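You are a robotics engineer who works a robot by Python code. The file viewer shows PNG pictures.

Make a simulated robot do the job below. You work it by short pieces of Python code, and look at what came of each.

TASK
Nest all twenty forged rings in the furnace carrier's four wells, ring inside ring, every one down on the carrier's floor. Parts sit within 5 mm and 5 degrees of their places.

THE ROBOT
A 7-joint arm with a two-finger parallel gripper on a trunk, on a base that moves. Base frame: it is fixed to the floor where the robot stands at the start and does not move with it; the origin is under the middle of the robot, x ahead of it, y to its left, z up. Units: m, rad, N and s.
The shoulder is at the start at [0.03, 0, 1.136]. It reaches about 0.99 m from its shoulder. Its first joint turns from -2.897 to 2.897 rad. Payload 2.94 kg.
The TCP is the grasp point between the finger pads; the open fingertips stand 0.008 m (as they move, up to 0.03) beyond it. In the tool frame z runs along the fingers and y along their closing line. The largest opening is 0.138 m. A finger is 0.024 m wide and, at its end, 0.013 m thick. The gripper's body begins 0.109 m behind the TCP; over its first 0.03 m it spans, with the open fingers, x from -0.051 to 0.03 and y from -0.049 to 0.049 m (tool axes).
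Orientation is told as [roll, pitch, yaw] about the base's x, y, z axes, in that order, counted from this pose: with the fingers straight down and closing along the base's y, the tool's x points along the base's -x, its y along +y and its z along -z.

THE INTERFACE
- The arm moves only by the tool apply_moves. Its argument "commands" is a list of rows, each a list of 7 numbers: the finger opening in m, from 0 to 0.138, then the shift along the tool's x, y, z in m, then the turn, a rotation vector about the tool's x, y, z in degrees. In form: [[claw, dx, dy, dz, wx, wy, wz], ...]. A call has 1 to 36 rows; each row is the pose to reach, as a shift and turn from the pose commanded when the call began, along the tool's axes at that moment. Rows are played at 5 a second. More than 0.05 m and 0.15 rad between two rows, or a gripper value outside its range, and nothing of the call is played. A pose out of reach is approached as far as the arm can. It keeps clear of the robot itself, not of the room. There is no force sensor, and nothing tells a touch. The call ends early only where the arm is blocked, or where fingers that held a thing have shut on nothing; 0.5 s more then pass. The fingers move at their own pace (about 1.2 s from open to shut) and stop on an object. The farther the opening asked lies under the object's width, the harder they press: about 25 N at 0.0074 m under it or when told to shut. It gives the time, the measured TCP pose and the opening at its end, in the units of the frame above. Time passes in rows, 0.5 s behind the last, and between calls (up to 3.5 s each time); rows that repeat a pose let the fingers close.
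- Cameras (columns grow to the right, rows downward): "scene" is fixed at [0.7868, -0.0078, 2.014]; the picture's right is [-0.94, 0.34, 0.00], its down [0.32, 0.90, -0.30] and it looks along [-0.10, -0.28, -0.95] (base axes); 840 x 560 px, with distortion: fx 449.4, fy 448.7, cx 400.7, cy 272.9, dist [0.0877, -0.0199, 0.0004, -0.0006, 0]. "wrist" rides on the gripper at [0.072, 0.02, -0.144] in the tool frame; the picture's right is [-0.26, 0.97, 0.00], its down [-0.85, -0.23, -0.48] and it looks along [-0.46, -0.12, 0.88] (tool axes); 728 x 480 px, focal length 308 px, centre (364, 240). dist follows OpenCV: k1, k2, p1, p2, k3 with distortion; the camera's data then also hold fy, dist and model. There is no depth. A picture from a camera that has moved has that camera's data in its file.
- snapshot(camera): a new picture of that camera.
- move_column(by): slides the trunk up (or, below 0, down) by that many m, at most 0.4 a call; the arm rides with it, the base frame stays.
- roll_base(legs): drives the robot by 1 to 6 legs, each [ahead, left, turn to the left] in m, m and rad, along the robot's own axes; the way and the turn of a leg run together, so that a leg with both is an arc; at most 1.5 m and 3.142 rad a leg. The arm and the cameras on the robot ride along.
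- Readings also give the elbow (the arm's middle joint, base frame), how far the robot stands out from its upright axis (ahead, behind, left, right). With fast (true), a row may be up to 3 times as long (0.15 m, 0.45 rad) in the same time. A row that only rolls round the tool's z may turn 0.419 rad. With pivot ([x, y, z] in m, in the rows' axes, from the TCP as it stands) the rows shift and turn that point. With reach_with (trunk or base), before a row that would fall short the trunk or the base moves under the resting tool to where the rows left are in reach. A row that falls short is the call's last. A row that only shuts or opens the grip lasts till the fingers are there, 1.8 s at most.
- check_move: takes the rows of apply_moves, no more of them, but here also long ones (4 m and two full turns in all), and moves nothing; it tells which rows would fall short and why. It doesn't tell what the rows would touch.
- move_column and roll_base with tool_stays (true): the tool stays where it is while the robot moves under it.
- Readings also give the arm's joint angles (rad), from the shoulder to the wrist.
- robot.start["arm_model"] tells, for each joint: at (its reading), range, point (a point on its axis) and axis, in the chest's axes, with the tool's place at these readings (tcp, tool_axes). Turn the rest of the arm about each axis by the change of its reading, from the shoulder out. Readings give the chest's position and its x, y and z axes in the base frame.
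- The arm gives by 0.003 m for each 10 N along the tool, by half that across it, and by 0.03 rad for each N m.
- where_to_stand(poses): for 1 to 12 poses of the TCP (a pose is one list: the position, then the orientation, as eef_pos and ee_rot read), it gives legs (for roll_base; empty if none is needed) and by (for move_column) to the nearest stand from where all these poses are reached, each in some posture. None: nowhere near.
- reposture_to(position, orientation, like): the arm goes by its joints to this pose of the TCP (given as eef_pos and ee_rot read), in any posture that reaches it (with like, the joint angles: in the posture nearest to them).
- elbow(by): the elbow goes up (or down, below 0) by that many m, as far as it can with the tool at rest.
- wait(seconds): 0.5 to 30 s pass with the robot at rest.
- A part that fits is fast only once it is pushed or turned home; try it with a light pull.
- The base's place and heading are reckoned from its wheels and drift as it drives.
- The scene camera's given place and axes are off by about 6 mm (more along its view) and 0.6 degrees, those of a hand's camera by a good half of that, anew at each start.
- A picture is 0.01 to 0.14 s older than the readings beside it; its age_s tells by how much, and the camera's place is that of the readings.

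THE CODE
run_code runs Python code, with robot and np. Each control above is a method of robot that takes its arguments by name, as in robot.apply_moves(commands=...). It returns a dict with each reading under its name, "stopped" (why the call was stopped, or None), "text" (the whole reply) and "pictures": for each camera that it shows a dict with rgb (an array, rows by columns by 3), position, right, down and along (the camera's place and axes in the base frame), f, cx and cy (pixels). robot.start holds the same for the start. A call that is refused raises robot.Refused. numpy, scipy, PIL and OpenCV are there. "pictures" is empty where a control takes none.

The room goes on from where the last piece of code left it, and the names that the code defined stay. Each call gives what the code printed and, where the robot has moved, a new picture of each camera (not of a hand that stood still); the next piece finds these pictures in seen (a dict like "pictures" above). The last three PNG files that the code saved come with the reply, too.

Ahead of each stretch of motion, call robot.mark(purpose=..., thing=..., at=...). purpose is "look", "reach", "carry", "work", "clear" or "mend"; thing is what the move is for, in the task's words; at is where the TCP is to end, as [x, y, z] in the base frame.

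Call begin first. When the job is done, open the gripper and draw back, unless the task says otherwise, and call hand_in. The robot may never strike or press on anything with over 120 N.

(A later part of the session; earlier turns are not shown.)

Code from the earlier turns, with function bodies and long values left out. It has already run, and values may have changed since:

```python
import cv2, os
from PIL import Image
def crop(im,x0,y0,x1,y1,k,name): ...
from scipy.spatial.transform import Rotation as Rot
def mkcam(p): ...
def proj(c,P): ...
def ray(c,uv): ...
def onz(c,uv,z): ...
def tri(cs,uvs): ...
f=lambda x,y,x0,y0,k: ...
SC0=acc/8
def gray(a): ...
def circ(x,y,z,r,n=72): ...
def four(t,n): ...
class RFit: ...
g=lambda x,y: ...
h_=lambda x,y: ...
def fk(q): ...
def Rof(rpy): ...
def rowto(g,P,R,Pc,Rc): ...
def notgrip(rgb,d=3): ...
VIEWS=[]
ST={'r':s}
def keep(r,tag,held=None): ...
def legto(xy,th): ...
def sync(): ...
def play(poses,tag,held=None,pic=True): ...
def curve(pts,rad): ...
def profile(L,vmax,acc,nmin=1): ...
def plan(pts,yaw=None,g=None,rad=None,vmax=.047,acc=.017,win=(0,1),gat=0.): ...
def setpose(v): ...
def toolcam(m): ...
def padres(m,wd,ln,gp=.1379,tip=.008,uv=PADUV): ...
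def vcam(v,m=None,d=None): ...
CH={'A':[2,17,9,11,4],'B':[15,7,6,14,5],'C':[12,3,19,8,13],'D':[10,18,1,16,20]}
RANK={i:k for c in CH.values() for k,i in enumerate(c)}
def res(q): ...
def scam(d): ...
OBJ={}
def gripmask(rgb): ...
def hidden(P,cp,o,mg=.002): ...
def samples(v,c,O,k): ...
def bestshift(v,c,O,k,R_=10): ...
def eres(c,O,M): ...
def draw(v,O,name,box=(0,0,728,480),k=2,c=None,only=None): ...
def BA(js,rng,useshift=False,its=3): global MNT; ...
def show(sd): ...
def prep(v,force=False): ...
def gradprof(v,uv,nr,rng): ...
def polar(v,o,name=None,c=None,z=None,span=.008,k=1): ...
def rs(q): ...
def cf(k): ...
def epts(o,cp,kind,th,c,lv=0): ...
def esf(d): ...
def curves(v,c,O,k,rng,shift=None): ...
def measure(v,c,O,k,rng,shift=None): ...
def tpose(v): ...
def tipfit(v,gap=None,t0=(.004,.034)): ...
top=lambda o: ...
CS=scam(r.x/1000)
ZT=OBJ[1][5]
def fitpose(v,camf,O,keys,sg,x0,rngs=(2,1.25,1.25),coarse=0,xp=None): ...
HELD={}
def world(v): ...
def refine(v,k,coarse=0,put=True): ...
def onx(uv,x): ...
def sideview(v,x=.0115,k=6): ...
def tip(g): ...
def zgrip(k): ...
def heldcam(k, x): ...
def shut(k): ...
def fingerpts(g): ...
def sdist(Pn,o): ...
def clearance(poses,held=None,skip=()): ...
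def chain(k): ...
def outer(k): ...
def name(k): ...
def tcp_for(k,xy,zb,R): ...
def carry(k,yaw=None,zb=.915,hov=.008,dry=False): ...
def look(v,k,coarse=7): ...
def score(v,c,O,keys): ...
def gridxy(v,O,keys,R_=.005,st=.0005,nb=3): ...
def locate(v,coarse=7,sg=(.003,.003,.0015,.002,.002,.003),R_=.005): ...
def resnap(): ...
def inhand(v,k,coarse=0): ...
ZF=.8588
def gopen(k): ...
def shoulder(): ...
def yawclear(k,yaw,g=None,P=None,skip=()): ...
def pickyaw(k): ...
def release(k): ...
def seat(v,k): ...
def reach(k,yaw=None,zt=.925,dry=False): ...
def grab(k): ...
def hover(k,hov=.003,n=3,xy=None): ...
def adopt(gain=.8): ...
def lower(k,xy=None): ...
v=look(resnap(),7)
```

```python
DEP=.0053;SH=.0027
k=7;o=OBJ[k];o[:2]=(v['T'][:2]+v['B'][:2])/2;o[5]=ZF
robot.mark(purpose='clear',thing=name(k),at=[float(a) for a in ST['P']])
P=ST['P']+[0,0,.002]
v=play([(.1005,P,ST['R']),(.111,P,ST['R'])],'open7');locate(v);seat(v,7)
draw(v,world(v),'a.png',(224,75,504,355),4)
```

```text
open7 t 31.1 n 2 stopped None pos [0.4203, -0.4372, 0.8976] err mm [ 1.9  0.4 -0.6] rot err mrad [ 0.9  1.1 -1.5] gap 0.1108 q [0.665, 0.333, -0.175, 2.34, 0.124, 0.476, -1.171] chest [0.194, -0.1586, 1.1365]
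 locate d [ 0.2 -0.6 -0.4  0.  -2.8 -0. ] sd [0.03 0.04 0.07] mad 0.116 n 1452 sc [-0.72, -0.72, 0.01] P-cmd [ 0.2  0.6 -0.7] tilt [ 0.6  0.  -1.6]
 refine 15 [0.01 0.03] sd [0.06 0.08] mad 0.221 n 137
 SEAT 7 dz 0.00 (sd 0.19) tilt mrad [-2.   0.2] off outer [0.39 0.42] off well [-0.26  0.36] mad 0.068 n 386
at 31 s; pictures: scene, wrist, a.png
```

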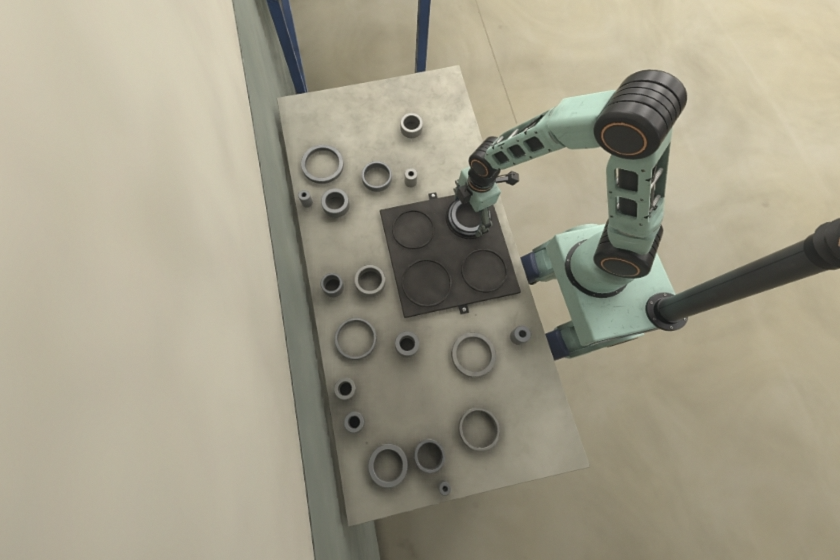

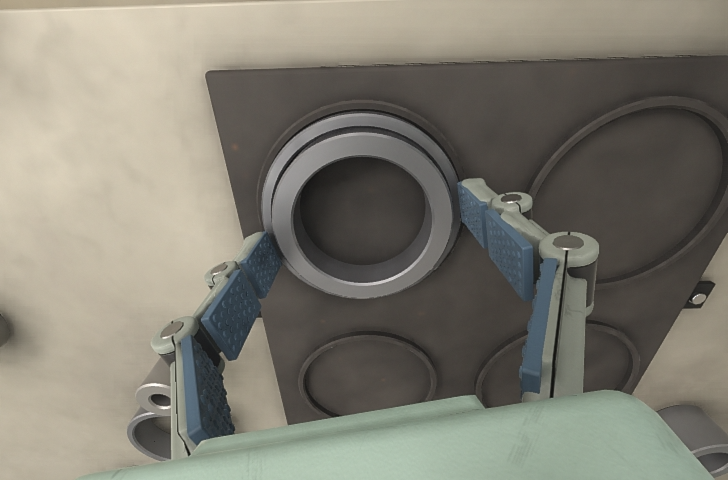

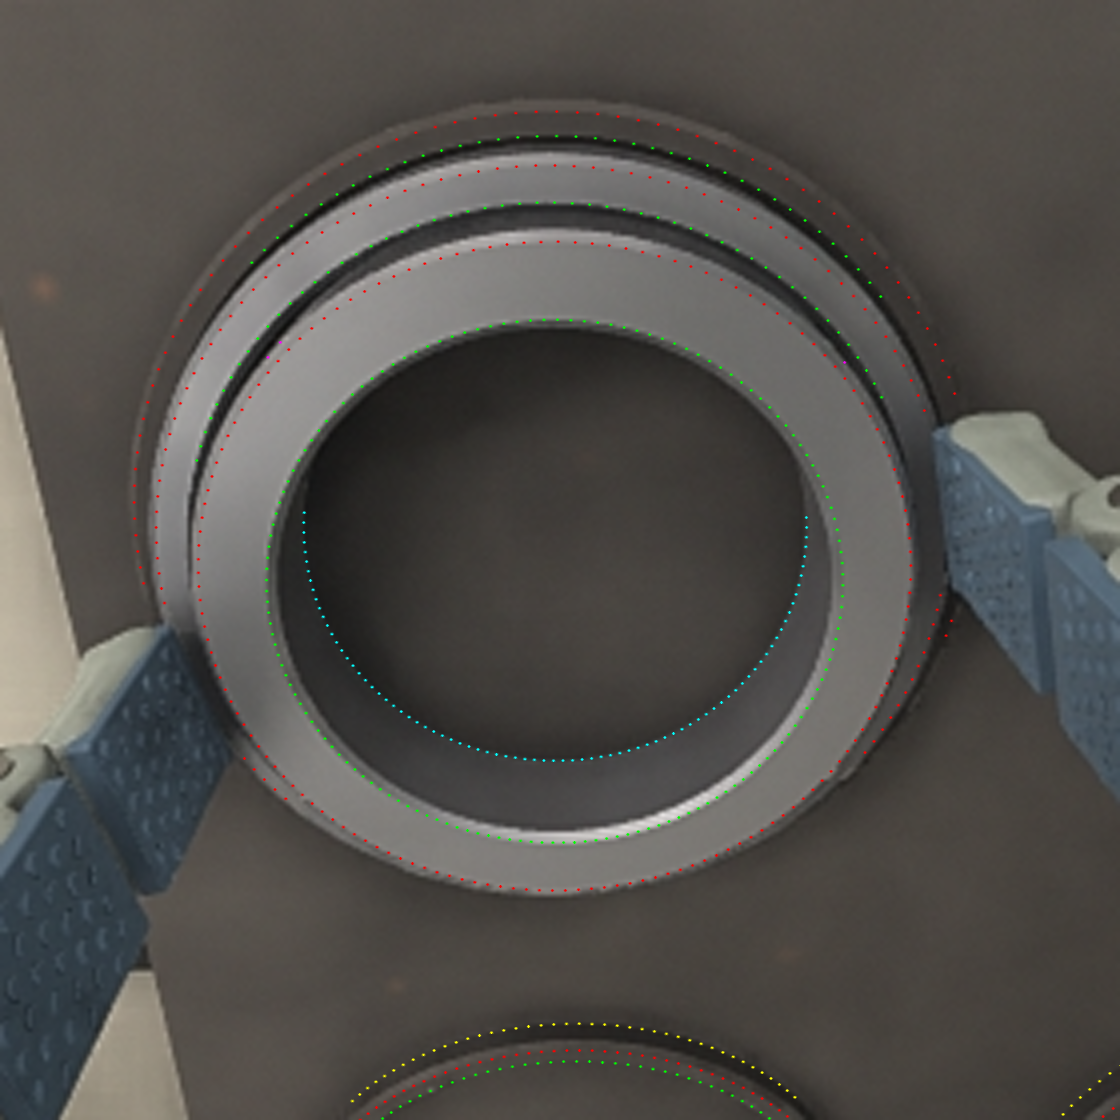

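```python
def fingerpts(g):
    t=tip(g)+SH;L=[]
    for sy in(-1,1):
        for x in(-.012,0,.012):
            for y,z in[(0,0),(.006,0),(.013,0),(.013,-.015),(.021,-.031),(.021,-.043),(.024,-.078)]: L.append([x,sy*(g/2+y),t+z])
    return np.array(L)
def tailplan(E,zc,yaw,g=None,gat=0.,r0=(.03,.05),acc=.013,via=()):
    ps=plan([[*ST['P'][:2],zc]]+[[*p,zc] for p in via]+[[*E[:2],zc],E+[0,0,.004]],yaw=yaw,g=g,rad=[r0]+[(.2,.2)]*len(via)+[(.07,.03)],acc=acc,win=(.15,.88),gat=gat)
    return ps+[(ps[-1][0],E+[0,0,z],ps[-1][2]) for z in(.0012,0)]
def reachable(ps):
    r=robot.check_move(commands=[rowto(*p,ST['P'],ST['R']) for p in ps])
    assert 'every row' in r['text'],r['text']
def reach(k,yaw=None,zt=.925,dry=False,via=()):
    o=OBJ[k];yaw=pickyaw(k) if yaw is None else yaw;g=gopen(k)
    E=np.array([o[0],o[1],zgrip(k)+.016]);zc=max(zt+max(tip(g),tip(ST['g'])),E[2]+.018,ST['P'][2]+.03)
    L=np.linalg.norm(E[:2]-ST['P'][:2])+2*zc-E[2]-ST['P'][2]
    ps=tailplan(E,zc,yaw,g,gat=.06/L,r0=(.02,.05),via=via)
    cl=clearance(ps);cl2=clearance(ps,skip=[j for j in OBJ if np.linalg.norm(OBJ[j][:2]-ST['P'][:2])<.01]);print('clear',cl,cl2,len(ps))
    if dry: return
    reachable(ps);assert cl2[0]>.005 and (cl[0]>.002 or cl[2]==0)
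    robot.mark(purpose='reach',thing=name(k),at=[float(o[0]),float(o[1]),float(zgrip(k))])
    v=play(ps,'pre%d'%k);locate(v);refine(v,k);return v
def grab(k):
    adopt(.5);o=OBJ[k];off=ST['R']@np.array([0,.0003,0]);z=zgrip(k)-(.001 if RANK[k]==0 else 0)
    E=np.array([o[0]+off[0],o[1]+off[1],z]);d=ST['P'][2]-z
    v=play([(ST['g'],E+[0,0,d*u],ST['R']) for u in(.6,.15,0)],'at%d'%k);P,R=locate(v);e=P-E
    assert np.abs(e).max()<.003
    if abs(e[2])>.0009:
        adopt(.7);v=play([(ST['g'],E,ST['R'])],'at%d'%k);locate(v)
    v=shut(k);locate(v);assert abs(v['gap']-2*o[2])<.002;return v
def carry(k,yaw=None,zb=.912,hov=.005,dry=False,via=()):
    yaw=ST['yaw'] if yaw is None else yaw;t=OBJ[outer(k)];R=Rof([0,0,yaw]);n=chain(k)
    if not dry:
        if n in EW: ST['P']=ST['P']+(EW[n]-Eoff())*[1,1,0]
        else: adopt(.5)
    E=tcp_for(k,t[:2],t[4]+t[5]+hov+.0007,R);zc=max(zb+OBJ[k][4]+HELD[k][2],E[2]+.018)
    ps=tailplan(E,zc,yaw,acc=.012,via=via)
    cl=clearance(ps,k);F=tcp_for(k,t[:2],ZF,R);fc=yawclear(k,yaw,2*OBJ[k][2]+.009,F,['w'+n]+CH[n]);print('clear',cl,clearance(ps,k,['w'+n]+CH[n][:RANK[k]]),len(ps),'fingers at place %.4f'%fc)
    if dry: return
    reachable(ps);assert cl[0]>.0045 and fc>.004
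    robot.mark(purpose='carry',thing=name(k),at=[float(a) for a in F])
    v=play(ps,'over%d'%k,k);return look(v,k)
# running sum of the commanded shifts, to recall each well's aim offset
ST['abs']=ST['P'].copy();_play=play
def play(poses,tag,held=None):
    d=np.array(poses[-1][1])-ST['P'];v=_play(poses,tag,held);ST['abs']=ST['abs']+d;v['abs']=ST['abs'].copy();return v
def Eoff(): return ST['P']-ST['abs']
EW={}
def lower(k,xy=None):
    v=VIEWS[-1];t=OBJ[outer(k)];R=tpose(v)[1];xy=(t[:2]+v['xy'])/2 if xy is None else xy
    dep=tip(2*OBJ[k][2]-.001)+SH-HELD[k][2];to=max(0,dep-(.009 if RANK[k]==0 else .008))-.0003
    E=tcp_for(k,xy,ZF+to,R);z0=ST['P'][2];H=z0-E[2];above=H+to-(t[4]+t[5]-ZF)
    n=max(2,int(np.ceil((above+.003)/.003)));zs=list((above+.003)*np.arange(1,n+1)/n)
    zs+=list(zs[-1]+(H-zs[-1])*profile(H-zs[-1],.010,.005))
    v=play([(ST['g'],np.r_[E[:2],z0-z],ST['R']) for z in zs],'down%d'%k,k);return look(v,k)
def release(k):
    v=VIEWS[-1];assert v['B'][2]-ZF<.003;o=OBJ[k];o[:2]=(v['T'][:2]+v['B'][:2])/2;o[5]=ZF;EW[chain(k)]=Eoff().copy()
    robot.mark(purpose='clear',thing=name(k),at=[float(a) for a in ST['P']])
    v=play([(2*o[2]+.009,ST['P'],ST['R'])],'open%d'%k);locate(v);seat(v,k);return v
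adopt(.4);EW['B']=Eoff().copy()
reach(6);grab(6);v=carry(6)
```

```text
ring 6 dist 0.694 az -0.70 yaw 0.11 clear 0.0206
clear (0.0042, 15, 0) (0.0119, 6, 14) 15
pre6 t 34.4 n 15 stopped None pos [0.7596, -0.6061, 0.9171] err mm [3.2 1.7 1.5] rot err mrad [ 0.9  1.1 -1.5] gap 0.0888 q [0.527, 1.199, -0.15, 0.604, 0.143, 1.344, -0.843] chest [0.1944, -0.1591, 1.1363]
 locate d [-1.  -1.5 -0.3  0.5 -0.1  2.2] sd [0.07 0.05 0.05] mad 0.088 n 1061 sc [-0.85, -0.85, -0.02] P-cmd [ 1.1 -0.1  1.3] tilt [ 1.1  0.7 -1.8]
 refine 6 [ 0.06 -0.08] sd [0.06 0.06] mad 0.055 n 304
at6 t 35.3 n 3 stopped None pos [0.7594, -0.6059, 0.9003] err mm [3.  1.7 0.7] rot err mrad [ 0.9  1.1 -1.5] gap 0.0888 q [0.527, 1.211, -0.148, 0.63, 0.143, 1.307, -0.845] chest [0.1944, -0.1592, 1.1363]
 locate d [ 0.9 -1.7 -0.1  0.8  0.6 -0.1] sd [0.05 0.05 0.05] mad 0.083 n 1042 sc [-0.89, -0.89, -0.02] P-cmd [0.4 0.4 1.3] tilt [ 0.8  0.2 -1.8]
at6 t 36.0 n 1 stopped None pos [0.7572, -0.607, 0.8993] err mm [ 0.8  0.6 -0.3] rot err mrad [ 0.9  1.1 -1.5] gap 0.0888 q [0.527, 1.215, -0.148, 0.628, 0.143, 1.307, -0.845] chest [0.1944, -0.1592, 1.1363]
 locate d [-0.8 -1.4 -0.1  1.  -0.1  1.1] sd [0.05 0.05 0.05] mad 0.086 n 1036 sc [-0.85, -0.85] P-cmd [ 0.  -0.4 -0.5] tilt [ 1.   0.6 -1.7]
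 before [-0.04  0.05 21.34]
shut6 t 36.7 n 1 stopped None pos [0.7573, -0.607, 0.8995] err mm [ 0.9  0.6 -0.1] rot err mrad [ 0.9  1.1 -1.5] gap 0.0763 q [0.527, 1.215, -0.148, 0.627, 0.143, 1.307, -0.845] chest [0.1944, -0.1592, 1.1363]
 inhand 6 [ 0.18 -0.36 21.45  1.74  0.74] sd [0.1  0.08 0.27 4.56 4.52] mad 0.052 n 307 sc -0.85 depth 5.7
 locate d [-0.6 -1.  -0.3  1.3 -0.   1. ] sd [0.07 0.08 0.06] mad 0.097 n 721 sc [-0.83, -0.83, -0.05] P-cmd [ 0.3  0.  -0.6] tilt [ 1.4  0.5 -1.9]
clear (0.0057, 7, 15) (0.0257, 2, 0) 16 fingers at place 0.0444
over6 t 40.2 n 16 stopped None pos [0.4193, -0.4369, 0.9392] err mm [ 1.3  0.2 -0.8] rot err mrad [ 0.9  1.1 -1.5] gap 0.0763 q [0.634, 0.222, -0.211, 2.323, 0.08, 0.602, -1.134] chest [0.1945, -0.1594, 1.1363]
 inhand 6 [ 0.25 -0.34 21.36  0.82  5.99] sd [0.09 0.07 0.23 4.3  3.69] mad 0.076 n 308 sc -1.05 depth 5.8
 locate d [-0.4 -0.4  0.5  0.9  0.4  1.4] sd [0.05 0.07 0.09] mad 0.088 n 1492 sc [-0.7, -0.7, -0.31] P-cmd [-0.7 -0.2 -1.2] tilt [-0.3  0.5 -2.5]
 refine 7 [-0.02 -0.12] sd [0.08 0.11] mad 0.087 n 118
 top off [-0.8 -0.1] bottom off [-1.   -0.16] above rim 4.6 floor 27.6 tilt [-6.3 -1.7]
at 40 s; pictures: scene, wrist, a.png
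```

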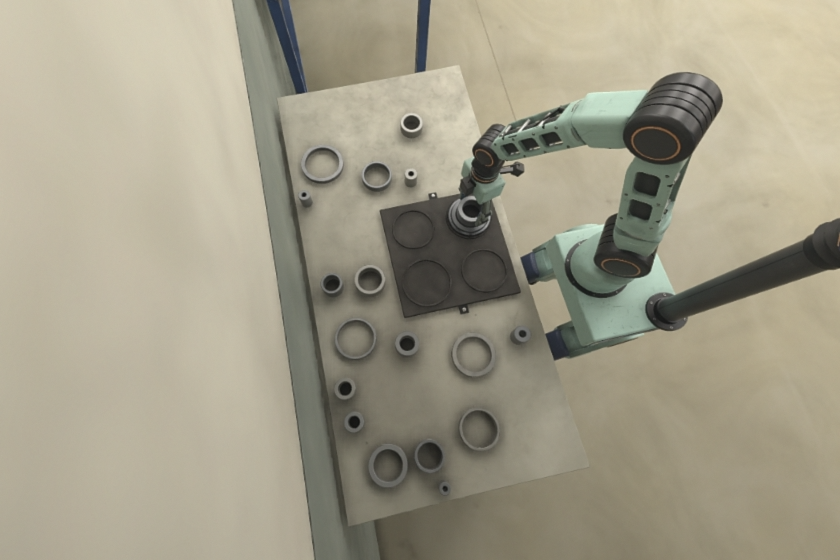

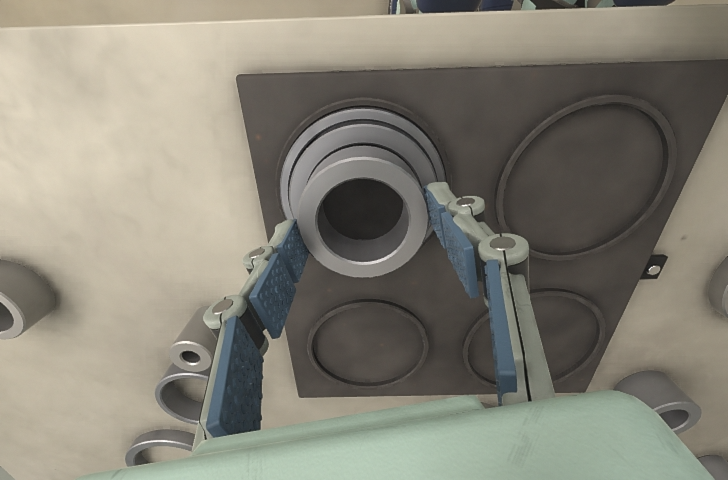

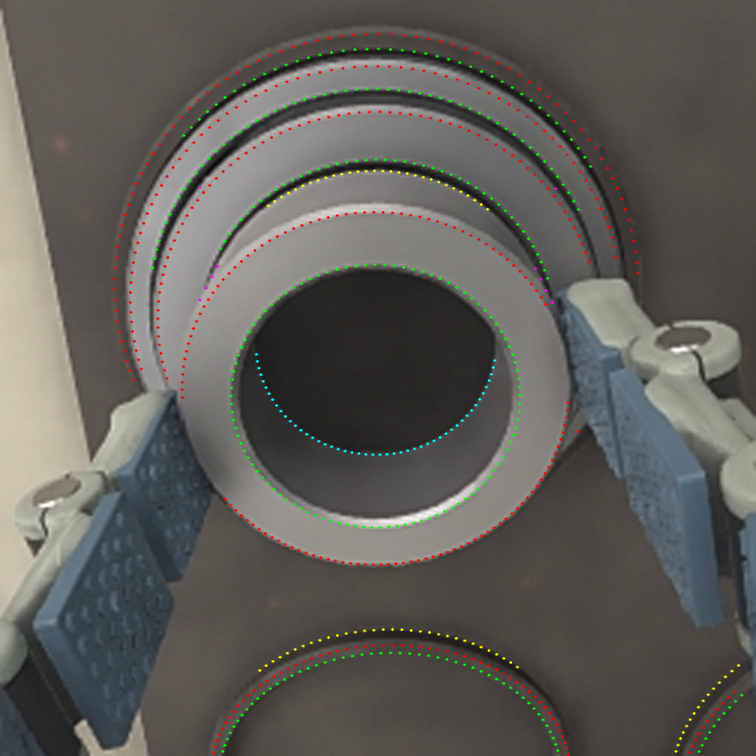

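```python
def tcp_for(k,xy,zb,R):
    x=HELD[k];b=x[:3]+Rot.from_rotvec([.7*x[3],.7*x[4],0]).as_matrix()[:,2]*OBJ[k][4]
    return np.r_[xy,zb]-R@b
def finish(k):
    v=VIEWS[-1];t=OBJ[outer(k)];adopt(.4)
    dep=tip(2*OBJ[k][2]-.001)+SH-HELD[k][2];to=max(0,dep-(.009 if RANK[k]==0 else .008))-.0003
    E=tcp_for(k,(t[:2]+v['xy'])/2,ZF+to,tpose(v)[1]);z0=ST['P'][2];H=z0-E[2]
    v=play([(ST['g'],np.r_[E[:2],z0-H*u],ST['R']) for u in profile(H,.011,.0055)],'down%d'%k,k);return look(v,k)
def insert(k):
    v=VIEWS[-1];t=OBJ[outer(k)];e=np.linalg.norm(v['B'][:2]-v['xy'])
    if e>(.0011 if RANK[k]==0 else .0015):
        adopt(.55);v=hover(k,.0012,2)
        assert np.linalg.norm(v['B'][:2]-v['xy'])<.0015
    adopt(.5);ab=v['B'][2]-t[4]-t[5]
    v=hover(k,-.0063 if RANK[k]==0 else -.005,4 if ab>.003 else 3)
    ax=(v['B']-v['T'])/OBJ[k][4]
    assert v['B'][2]-t[4]-t[5]+np.linalg.norm(ax[:2])*OBJ[k][2]<-.003,'not entered'
    if RANK[k]>0: v=finish(k)
    return v
v=insert(6);v=release(6);draw(v,world(v),'a.png',(224,75,504,355),4)
```

```text
hov6 t 41.3 n 4 stopped None pos [0.4198, -0.4361, 0.9293] err mm [1.6 1.  0.1] rot err mrad [ 0.8  2.1 -1.5] gap 0.0763 q [0.637, 0.246, -0.206, 2.328, 0.091, 0.574, -1.141] chest [0.1946, -0.1594, 1.1363]
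 inhand 6 [ 0.17 -0.37 21.53  1.68  3.56] sd [0.09 0.07 0.25 4.37 3.9 ] mad 0.066 n 305 sc -0.98 depth 5.6
 locate d [-1.2 -1.4 -0.4 -1.3 -0.3 -0.6] sd [0.04 0.06 0.08] mad 0.096 n 1541 sc [-0.73, -0.73, -0.62] P-cmd [-0.3 -0.   0. ] tilt [ 0.3  0.5 -2.1]
 refine 7 [ 0.06 -0.11] sd [0.07 0.1 ] mad 0.225 n 123
 top off [-0.17  0.03] bottom off [-0.29 -0.02] above rim -5.2 floor 17.8 tilt [-3.9 -1.7]
down6 t 42.3 n 4 stopped None pos [0.4192, -0.4359, 0.913] err mm [1.1 1.2 1.7] rot err mrad [ 0.9  1.1 -1.5] gap 0.0763 q [0.648, 0.291, -0.194, 2.337, 0.112, 0.52, -1.159] chest [0.1943, -0.1592, 1.1364]
 inhand 6 [ 0.2  -0.4  21.63  0.33  2.24] sd [0.1  0.08 0.28 4.63 4.41] mad 0.085 n 303 sc -0.83 depth 5.5
 locate d [-1.3 -0.6  0.2 -0.5 -0.4 -0.1] sd [0.04 0.05 0.07] mad 0.105 n 1514 sc [-0.69, -0.69, -0.0] P-cmd [0.2 0.7 0.6] tilt [ 0.4 -0.1 -2.2]
 refine 7 [ 0.05 -0.09] sd [0.06 0.09] mad 0.187 n 170
 top off [0.21 0.72] bottom off [0.14 0.72] above rim -22.5 floor 0.5 tilt [-2.1 -0.2]
open6 t 42.9 n 1 stopped None pos [0.4208, -0.437, 0.9101] err mm [ 2.7  0.1 -1.2] rot err mrad [ 0.9  1.1 -1.5] gap 0.0858 q [0.649, 0.297, -0.194, 2.337, 0.113, 0.517, -1.162] chest [0.1944, -0.1592, 1.1363]
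 locate d [-0.7  0.  -0.8  1.   0.3  0.8] sd [0.03 0.04 0.07] mad 0.104 n 1765 sc [-0.73, -0.73, -0.21] P-cmd [ 0.4  0.5 -0.6] tilt [-0.1  0.  -2.2]
 refine 7 [ 0.09 -0.11] sd [0.06 0.09] mad 0.188 n 177
 SEAT 6 dz -0.06 (sd 0.27) tilt mrad [-1.6  4.2] off outer [0.12 0.77] off well [-0.06  1.01] mad 0.105 n 299
at 43 s; pictures: scene, wrist, a.png
```

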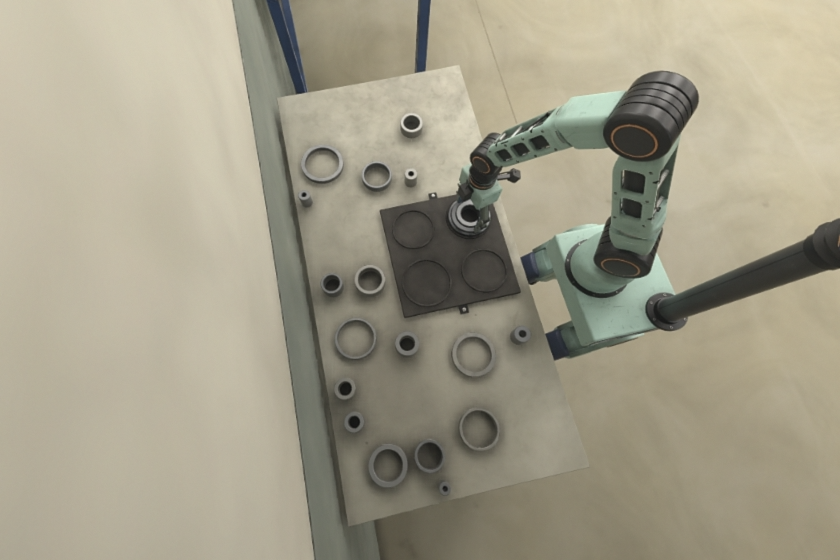

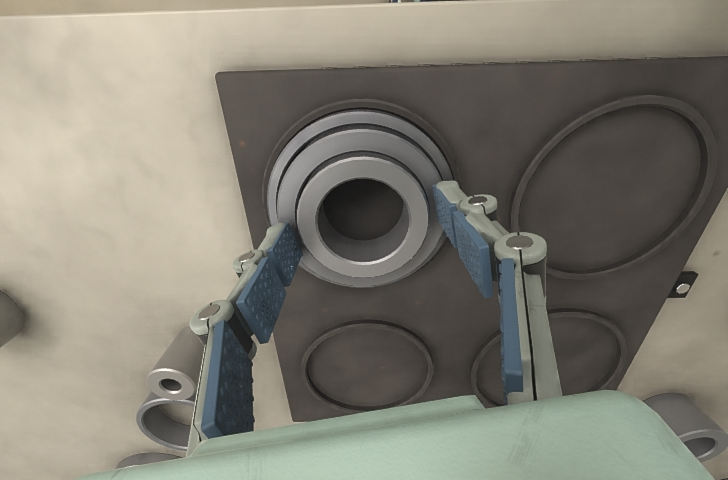

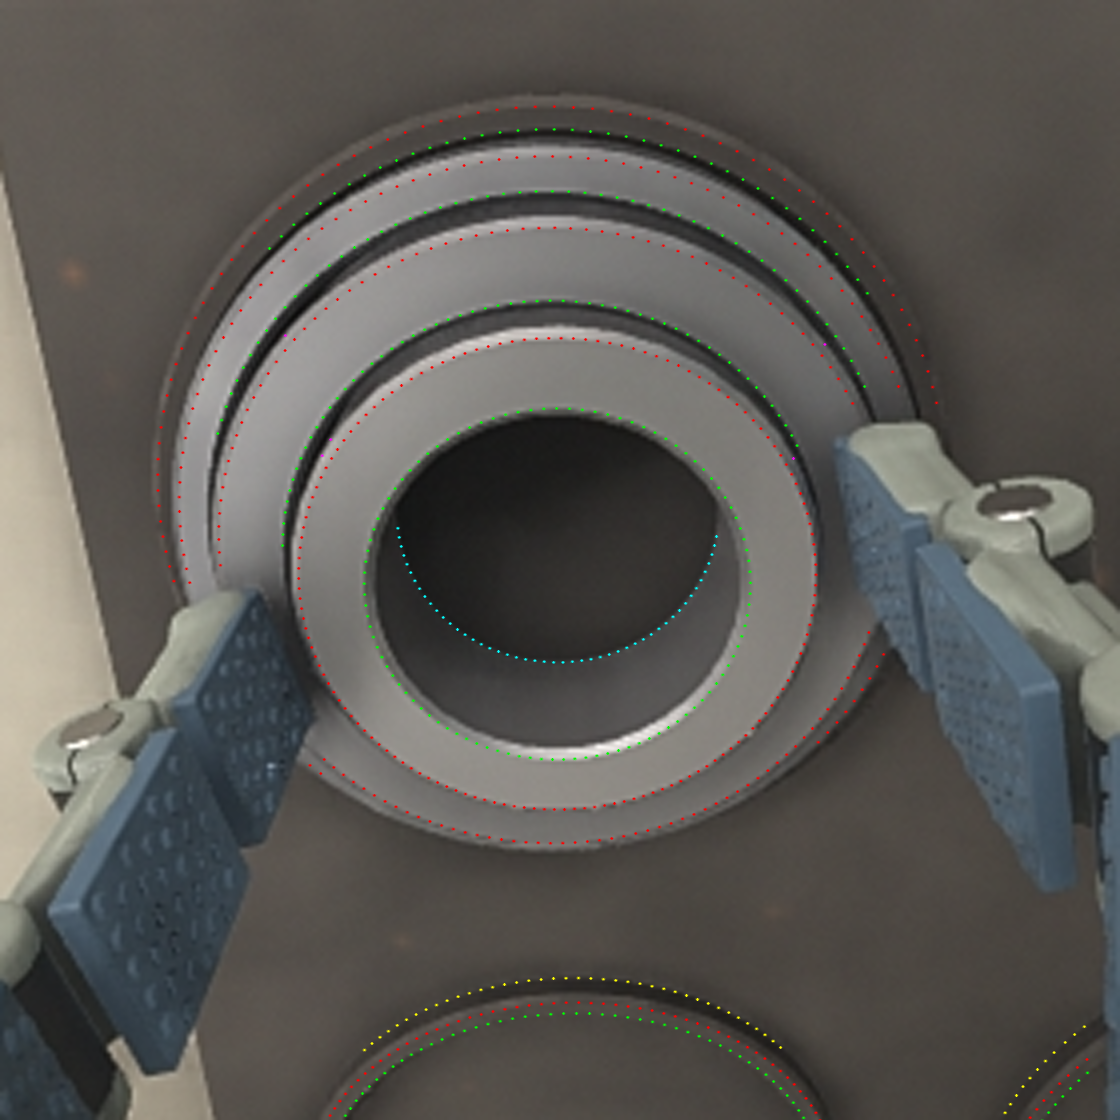

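```python
crop(SC0.astype(np.uint8),220,0,340,130,7,'a.png');crop(SC0.astype(np.uint8),300,470,420,560,8,'b.png')
cor=onz(CS,[(458,65.5),(589.5,466),(348,525),(278.5,98)],ZT);e=cor[1]-cor[0];ey=e/np.linalg.norm(e);ex=np.array([ey[1],-ey[0],0])
bc=lambda P:np.round(np.array([(np.r_[P[:2],ZT]-cor[0])@ex,(np.r_[P[:2],ZT]-cor[0])@ey]),3)
print([bc(p) for p in cor],[bc(p) for p in onz(CS,[(380,558),(373,522),(286,93)],0)],bc(OBJ[14]),bc(OBJ[5]),bc(shoulder()))
print([bc(p) for p in onz(vcam(VIEWS[5]),[(700,136),(727,134)],0)],[bc(p) for p in onz(vcam(VIEWS[2]),[(60,340),(150,318)],0)])
for k in (14,10,18,1,16,20):pickyaw(k)
```

```text
[array([0., 0.]), array([0.   , 1.197]), array([0.58 , 1.193]), array([ 0.57 , -0.002])] [array([0.597, 1.471]), array([0.6  , 1.349]), array([ 0.636, -0.741])] [0.531 0.9  ] [0.544 0.363] [-0.119  0.764]
[array([0.599, 2.072]), array([0.599, 2.16 ])] [array([ 0.727, -1.572]), array([ 0.714, -1.008])]
ring 14 dist 0.664 az 0.08 yaw 0.06 clear 0.0121
ring 10 dist 0.603 az -0.10 yaw 0.11 clear 0.0409
ring 18 dist 0.670 az 0.38 yaw 0.11 clear 0.0305
ring 1 dist 0.656 az -1.20 yaw 0.10 clear 0.1034
ring 16 dist 0.678 az 0.20 yaw 0.06 clear 0.0122
ring 20 dist 0.615 az 0.58 yaw 0.94 clear 0.0121
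at 43 s; pictures: a.png, b.png
```

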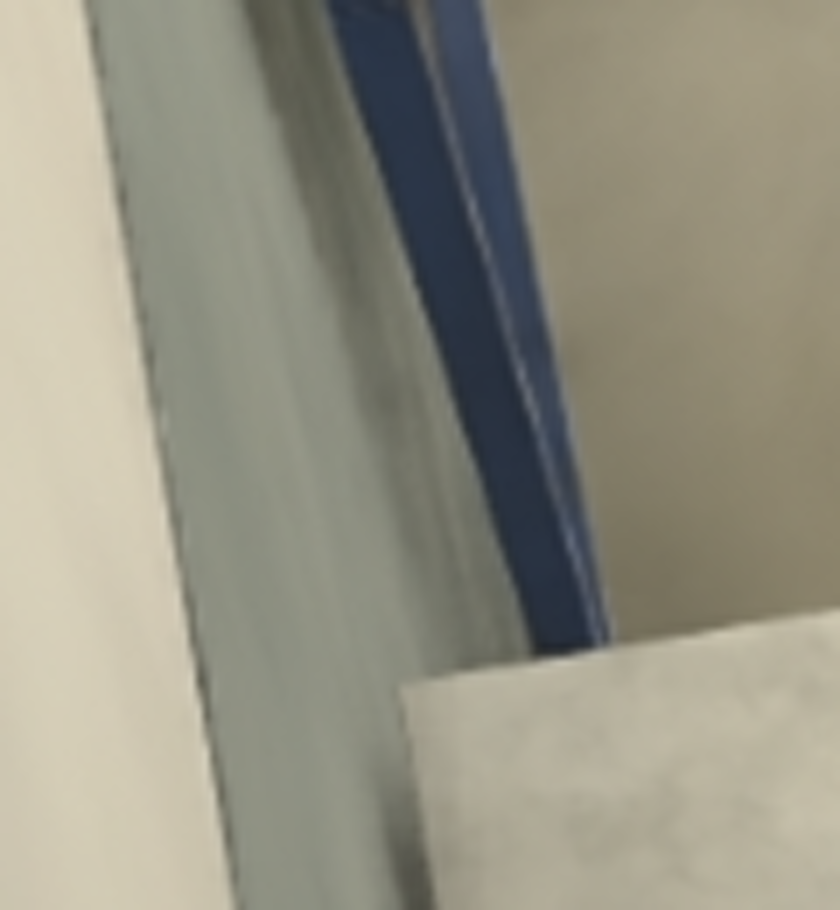

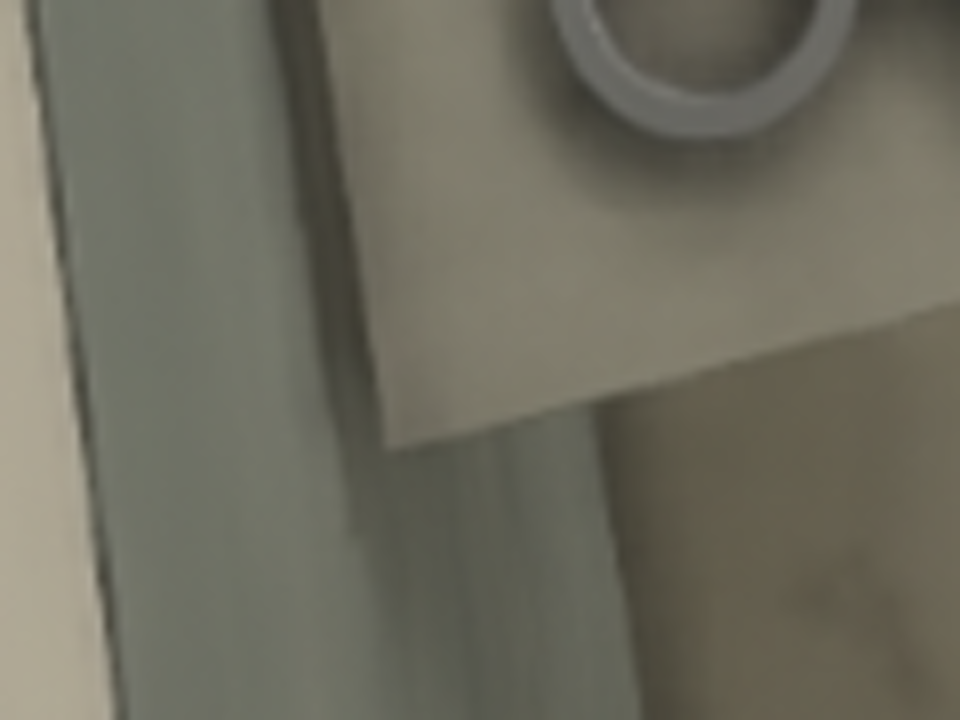

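```python
for j,uvs in [(5,[(100,353.5),(250,346),(480,331.5)]),([i for i,v in enumerate(VIEWS) if v['tag']=='pre7'][0],[(20,320),(400,312.5),(700,305.5)])]:
    print([bc(p) for p in onz(vcam(VIEWS[j]),uvs,ZT)])
def scn(n=3): return np.mean([robot.snapshot(camera='scene')['pictures']['scene']['rgb'] for i in range(n)],0).astype(np.uint8)
def handpic(img,P,R,name,boxes,k=9):
    u=proj(CS,P+R@[0,0,-.15])[0].astype(int);x0,y0=max(u[0]-60,0),max(u[1]-65,0)
    im=cv2.resize(np.ascontiguousarray(img[y0:y0+120,x0:x0+120]),None,fx=k,fy=k,interpolation=cv2.INTER_CUBIC);im=(255*(im/255.)**.7).astype(np.uint8)
    for (xa,xb,ya,yb,za,zb),col in boxes:
        C=np.array([[x,y,z] for x in(xa,xb) for y in(ya,yb) for z in(za,zb)]);U=((proj(CS,P+C@R.T)-[x0,y0]+.5)*k).astype(int)
        for a in range(8):
            for b in(1,2,4):
                if not a&b: cv2.line(im,tuple(U[a]),tuple(U[a|b]),col,1)
    Image.fromarray(im).save(name)
BX=[((-.03,.03,-.049,.049,-.109,-.165),(255,0,0)),((-.051,-.03,-.015,.015,-.125,-.175),(255,255,0))]
S1=scn();handpic(S1,*tpose(VIEWS[-1]),'a.png',BX);handpic(SC0.astype(np.uint8),VIEWS[0]['Ps']+[-.005,0,0],VIEWS[0]['Rs'],'b.png',BX)
```

```text
[array([0.58 , 0.644]), array([0.581, 0.811]), array([0.578, 1.055])]
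[array([0.576, 0.216]), array([0.578, 0.537]), array([0.579, 0.785])]
at 43 s; pictures: a.png, b.png
```

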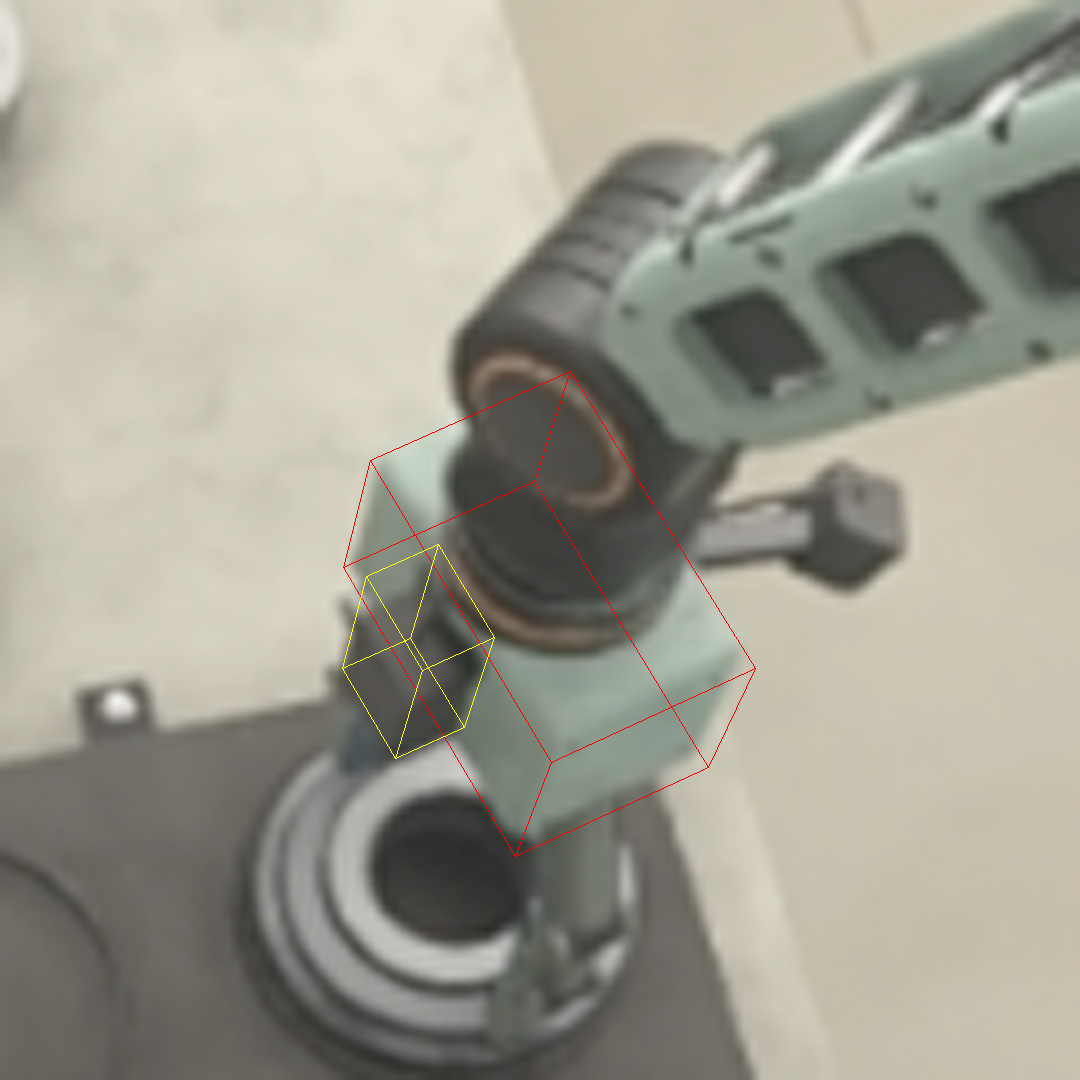

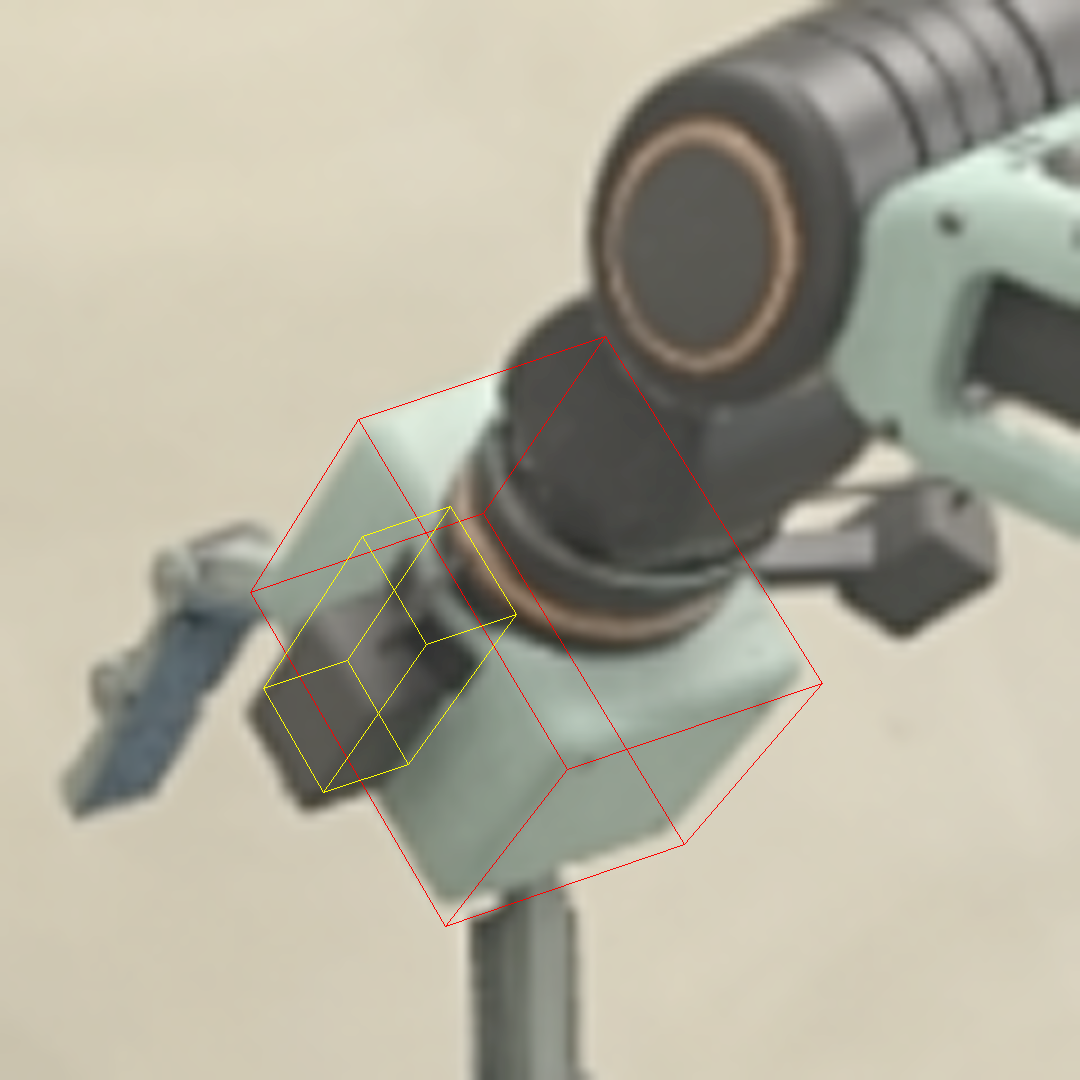

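```python
HB=np.array([[x,y,z] for x in(-.03,.03) for y in(-.049,.049) for z in(-.109,-.165)]+[[-.051,y,z] for y in(-.016,.016) for z in(-.115,-.16)]+[[.095,y,-.15] for y in(0,.04)]+[[.045*np.cos(a),.045*np.sin(a),-.272] for a in np.arange(0,6.28,.4)])
def wallgap(ps): return min(.598-((P+np.r_[HB,fingerpts(g)]@R.T-cor[0])@ex).max() for g,P,R in ps)
def reachable(ps):
    wg=wallgap(ps);r=robot.check_move(commands=[rowto(*p,ST['P'],ST['R']) for p in ps])
    if wg<.05: print('wall gap %.4f'%wg)
    assert 'every row' in r['text'] and wg>.01,r['text']
reach(14,yaw=.06);grab(14);v=carry(14)
```

```text
clear (0.0033, 7, 0) (0.0108, 14, 18) 19
wall gap 0.0138
pre14 t 47.0 n 19 stopped None pos [0.8884, -0.1086, 0.9255] err mm [ 1.9  1.8 -0.6] rot err mrad [-1.2  2.9  0. ] gap 0.0638 q [-0.213, 1.042, -0.031, 0.89, 0.03, 1.215, 0.007] chest [0.1944, -0.1592, 1.1367]
 locate d [ 1.1 -0.3  0.2 -0.4  0.3  0.1] sd [0.09 0.06 0.08] mad 0.097 n 1055 sc [-0.81, -0.81, -0.03] P-cmd [-0.1  1.3 -0.8] tilt [ 2.1  4.7 -1. ]
 refine 14 [-0.04 -0.05] sd [0.07 0.07] mad 0.051 n 203
at14 t 47.9 n 3 stopped None pos [0.8892, -0.1098, 0.911] err mm [2.7 0.3 0.9] rot err mrad [-1.2  2.9  0. ] gap 0.0638 q [-0.213, 1.065, -0.031, 0.892, 0.03, 1.19, 0.007] chest [0.1944, -0.1592, 1.1367]
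 locate d [-1.4  0.   0.7  1.1  0.3  0.7] sd [0.07 0.05 0.07] mad 0.086 n 1017 sc [-0.87, -0.87, -0.87] P-cmd [ 1.   0.8 -0.1] tilt [ 2.8  5.1 -0.8]
 before [ 0.94 -1.07 24.24]
shut14 t 48.7 n 1 stopped None pos [0.8888, -0.1099, 0.9114] err mm [2.3 0.2 1.3] rot err mrad [-2.9 -2.2 -1. ] gap 0.0517 q [-0.215, 1.058, -0.033, 0.904, 0.028, 1.18, 0.009] chest [0.1943, -0.1592, 1.1368]
 inhand 14 [ 0.77 -0.44 24.31 -2.04  3.88] sd [0.18 0.1  0.49 5.82 4.64] mad 0.062 n 163 sc -0.96 depth 5.3
 locate d [ 0.3 -1.  -1.4  1.2  0.8  1.2] sd [0.08 0.07 0.08] mad 0.095 n 836 sc [-0.83, -0.83, -0.04] P-cmd [0.6 0.6 0. ] tilt [-0.3 -1.4 -1. ]
clear (0.0057, 6, 19) (0.0185, 16, 0) 20 fingers at place 0.0580
wall gap 0.0137
over14 t 53.0 n 20 stopped None pos [0.4211, -0.4353, 0.9593] err mm [2.2 1.1 0.5] rot err mrad [-1.  -0.1 -1. ] gap 0.0517 q [0.555, 0.176, -0.288, 2.307, 0.08, 0.667, -1.082] chest [0.1946, -0.1594, 1.1367]
 inhand 14 [ 0.88 -0.38 24.09 -0.46  9.12] sd [0.14 0.09 0.36 6.56 4.44] mad 0.071 n 196 sc -0.97 depth 5.6
 locate d [-1.  -0.1 -1.6 -0.5  0.6 -0.4] sd [0.06 0.07 0.1 ] mad 0.087 n 1604 sc [-0.67, -0.67, -0.1] P-cmd [-0.4  0.7  0. ] tilt [-0.1 -0.6 -1.4]
 refine 6 [-0.05 -0.07] sd [0.1  0.13] mad 0.050 n 114
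 top off [-0.37  0.8 ] bottom off [-0.71  0.79] above rim 5.9 floor 36.9 tilt [-8.6 -0.1]
at 53 s; pictures: scene, wrist, a.png
```

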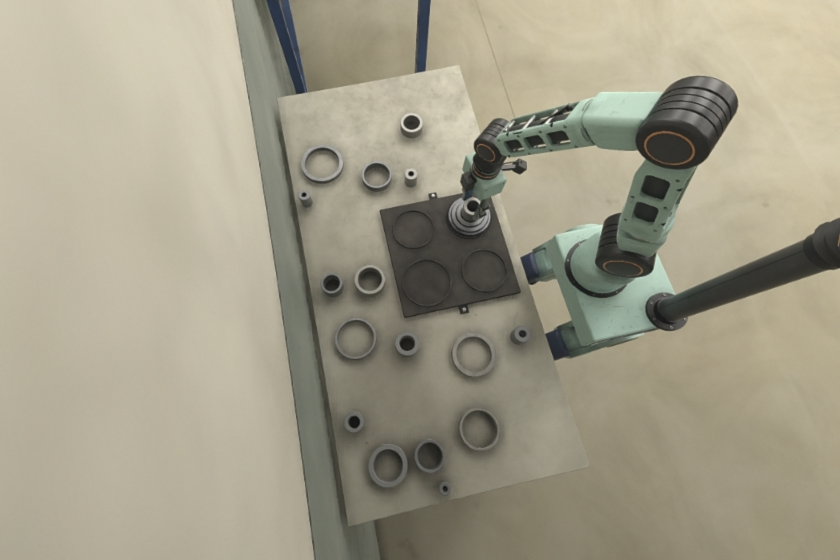

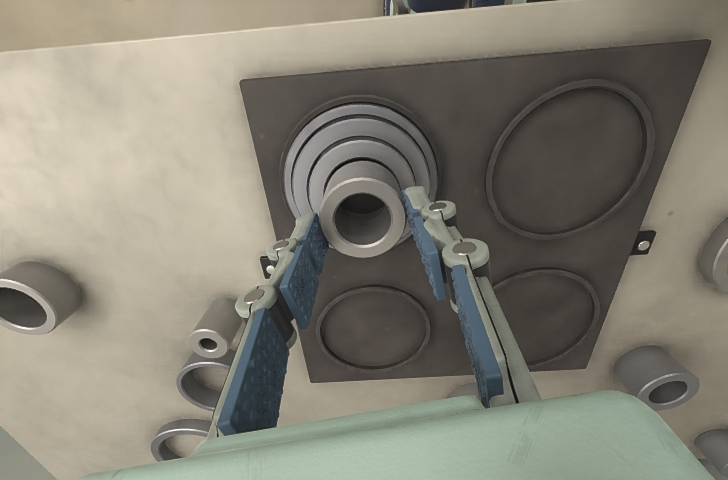

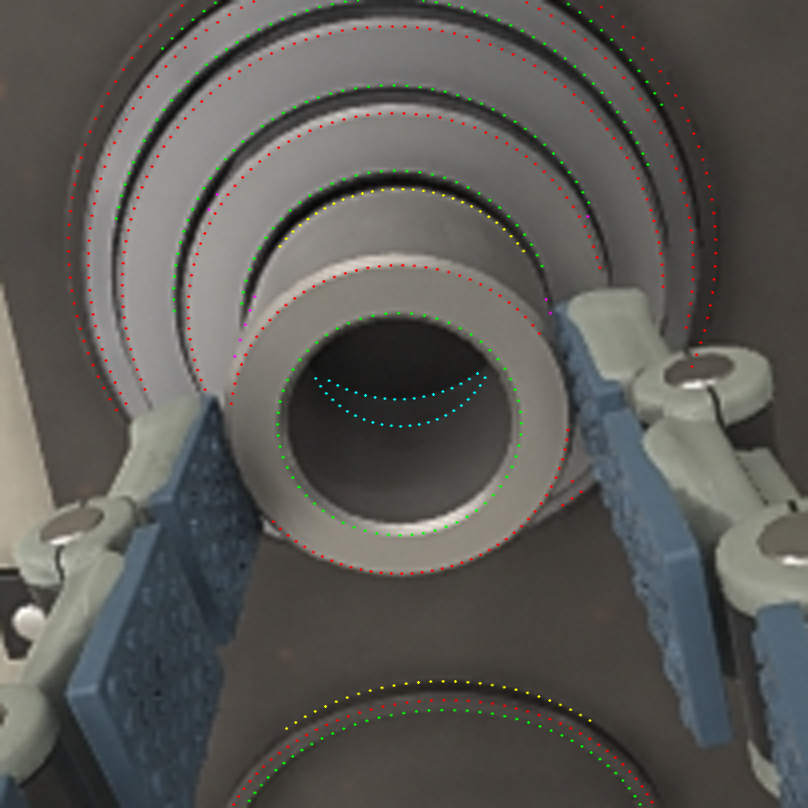

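```python
v=insert(14);v=release(14);draw(v,world(v),'b.png',(224,75,504,355),3)
reach(10);grab(10);v=carry(10)
```

```text
hov14 t 54.0 n 4 stopped None pos [0.4217, -0.4362, 0.947] err mm [ 2.6  0.2 -0.9] rot err mrad [-1.  -0.1 -1. ] gap 0.0517 q [0.56, 0.204, -0.283, 2.316, 0.098, 0.63, -1.094] chest [0.1945, -0.1594, 1.1367]
 inhand 14 [ 0.85 -0.39 24.15  0.35  7.51] sd [0.15 0.09 0.39 5.99 4.27] mad 0.059 n 196 sc -0.91 depth 5.5
 locate d [ 0.3 -0.4  0.2 -3.4 -1.4  1.5] sd [0.05 0.06 0.09] mad 0.094 n 1643 sc [-0.69, -0.69, -0.47] P-cmd [ 0.6  0.6 -0.1] tilt [-1.2 -0.5 -1.8]
 refine 6 [ 0.03 -0.06] sd [0.09 0.11] mad 0.125 n 107
 top off [0.79 0.59] bottom off [0.52 0.51] above rim -5.1 floor 25.9 tilt [-7. -2.]
down14 t 55.3 n 5 stopped None pos [0.4221, -0.4362, 0.9228] err mm [3.1 0.1 1. ] rot err mrad [-0.9 -2.1 -1. ] gap 0.0517 q [0.579, 0.271, -0.265, 2.33, 0.136, 0.553, -1.131] chest [0.1945, -0.1592, 1.1368]
 inhand 14 [ 0.73 -0.46 24.61 -1.39  0.52] sd [0.18 0.1  0.46 6.82 5.22] mad 0.090 n 196 sc -0.71 depth 5.0
 locate d [-0.6 -1.   0.1 -0.6 -1.  -0. ] sd [0.04 0.05 0.07] mad 0.105 n 1744 sc [-0.66, -0.66, -0.07] P-cmd [ 0.8 -0.1  0.4] tilt [-0.2 -1.1 -1.6]
 refine 6 [ 0.12 -0.01] sd [0.07 0.1 ] mad 0.149 n 133
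 top off [ 1.01 -0.12] bottom off [ 1.02 -0.08] above rim -31.2 floor -0.2 tilt [0.5 1.2]
open14 t 55.9 n 1 stopped None pos [0.4202, -0.4345, 0.9225] err mm [1.2 1.8 0.7] rot err mrad [-0.9 -2.1 -1. ] gap 0.0609 q [0.583, 0.271, -0.264, 2.334, 0.138, 0.548, -1.136] chest [0.1944, -0.1591, 1.1368]
 locate d [-0.6 -0.   0.1 -0.1 -0.6  0.4] sd [0.03 0.04 0.07] mad 0.105 n 1909 sc [-0.69, -0.69, -0.02] P-cmd [-0.2  0.1 -0.2] tilt [-0.2 -2.5 -1.2]
 refine 6 [ 0.16 -0.07] sd [0.08 0.1 ] mad 0.158 n 146
 SEAT 14 dz 0.10 (sd 0.43) tilt mrad [-0.8  3. ] off outer [0.8  0.06] off well [0.91 1.01] mad 0.089 n 185
ring 10 dist 0.603 az -0.10 yaw 0.06 clear 0.0467
clear (0.0023, 6, 0) (0.0136, 10, 16) 17
pre10 t 59.7 n 17 stopped None pos [0.8257, -0.2231, 0.8916] err mm [ 1.2 -0.1 -1.5] rot err mrad [-2.8 -4.2 -2. ] gap 0.1187 q [-0.086, 0.883, -0.101, 1.307, 0.093, 0.951, -0.213] chest [0.1943, -0.1592, 1.1368]
 locate d [-0.3 -0.1 -0.6  0.1  0.9  0.4] sd [0.04 0.05 0.04] mad 0.116 n 1092 sc [-0.85, -0.85, -0.04] P-cmd [ 0.1  1.5 -1. ] tilt [-2.7 -1.5 -1.6]
 refine 10 [-0.07 -0.04] sd [0.05 0.05] mad 0.078 n 377
at10 t 60.6 n 3 stopped None pos [0.8256, -0.2239, 0.8747] err mm [ 1.2 -1.2 -1.4] rot err mrad [-2.9 -2.2 -2. ] gap 0.1187 q [-0.08, 0.913, -0.099, 1.307, 0.094, 0.923, -0.216] chest [0.1944, -0.1593, 1.1368]
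 locate d [-1.  -0.   0.5 -0.2  0.8 -0.3] sd [0.04 0.04 0.04] mad 0.098 n 1011 sc [-0.85, -0.85, -0.85] P-cmd [-0.  -0.8 -1.3] tilt [-2.8 -1.1 -1.4]
at10 t 61.0 n 1 stopped None pos [0.826, -0.2238, 0.8762] err mm [ 1.6 -1.1  0.1] rot err mrad [-2.8 -4.2 -2. ] gap 0.1191 q [-0.082, 0.911, -0.099, 1.307, 0.094, 0.923, -0.215] chest [0.1944, -0.1591, 1.1368]
 locate d [-0.5 -0.9 -1.8  0.6  0.9  0.2] sd [0.04 0.04 0.04] mad 0.094 n 1002 sc [-0.83, -0.83, -0.05] P-cmd [ 0.3 -0.7 -1.1] tilt [-2.5 -1.9 -1.8]
 before [ 0.32  0.41 13.3 ]
shut10 t 61.8 n 1 stopped None pos [0.8261, -0.2235, 0.8765] err mm [ 1.7 -0.8  0.4] rot err mrad [-2.8 -4.2 -2. ] gap 0.1068 q [-0.082, 0.911, -0.099, 1.307, 0.094, 0.925, -0.215] chest [0.1944, -0.1591, 1.1368]
 inhand 10 [ 0.64 -0.31 13.67 -1.61  4.01] sd [0.06 0.07 0.17 3.46 3.76] mad 0.056 n 367 sc -0.88 depth 7.0
 locate d [-0.4 -0.5 -1.5  0.4  0.2  0.6] sd [0.06 0.07 0.05] mad 0.103 n 634 sc [-0.9, -0.76, -0.03] P-cmd [ 0.5  0.1 -0.5] tilt [-2.  -2.7 -1.3]
clear (0.0058, 'wD', 14) (0.0278, 'wA', 14) 15 fingers at place 0.0212
over10 t 65.2 n 15 stopped None pos [0.5826, -0.4586, 0.8996] err mm [ 5.  -0.1  0.6] rot err mrad [-0.1  1.  -2. ] gap 0.1068 q [0.463, 0.562, -0.131, 1.909, 0.108, 0.679, -0.838] chest [0.1945, -0.1592, 1.1368]
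 inhand 10 [ 0.67 -0.32 13.65 -2.03  5.43] sd [0.06 0.07 0.17 3.36 3.52] mad 0.131 n 362 sc -1.05 depth 7.0
 locate d [-0.2 -0.5 -1.5  0.2 -2.1  1.9] sd [0.04 0.06 0.05] mad 0.084 n 1006 sc [-0.78, -0.78, -0.07] P-cmd [ 2.  -0.7  0.4] tilt [-0.1  1.7 -0.8]
 refine wD [0.06 0.11] sd [0.06 0.08] mad 0.053 n 144
 top off [ 1.97 -0.87] bottom off [ 1.86 -0.84] above rim 6.1 floor 11.9 tilt [-7.3  1.6]
at 65 s; pictures: scene, wrist, b.png, a.png
```

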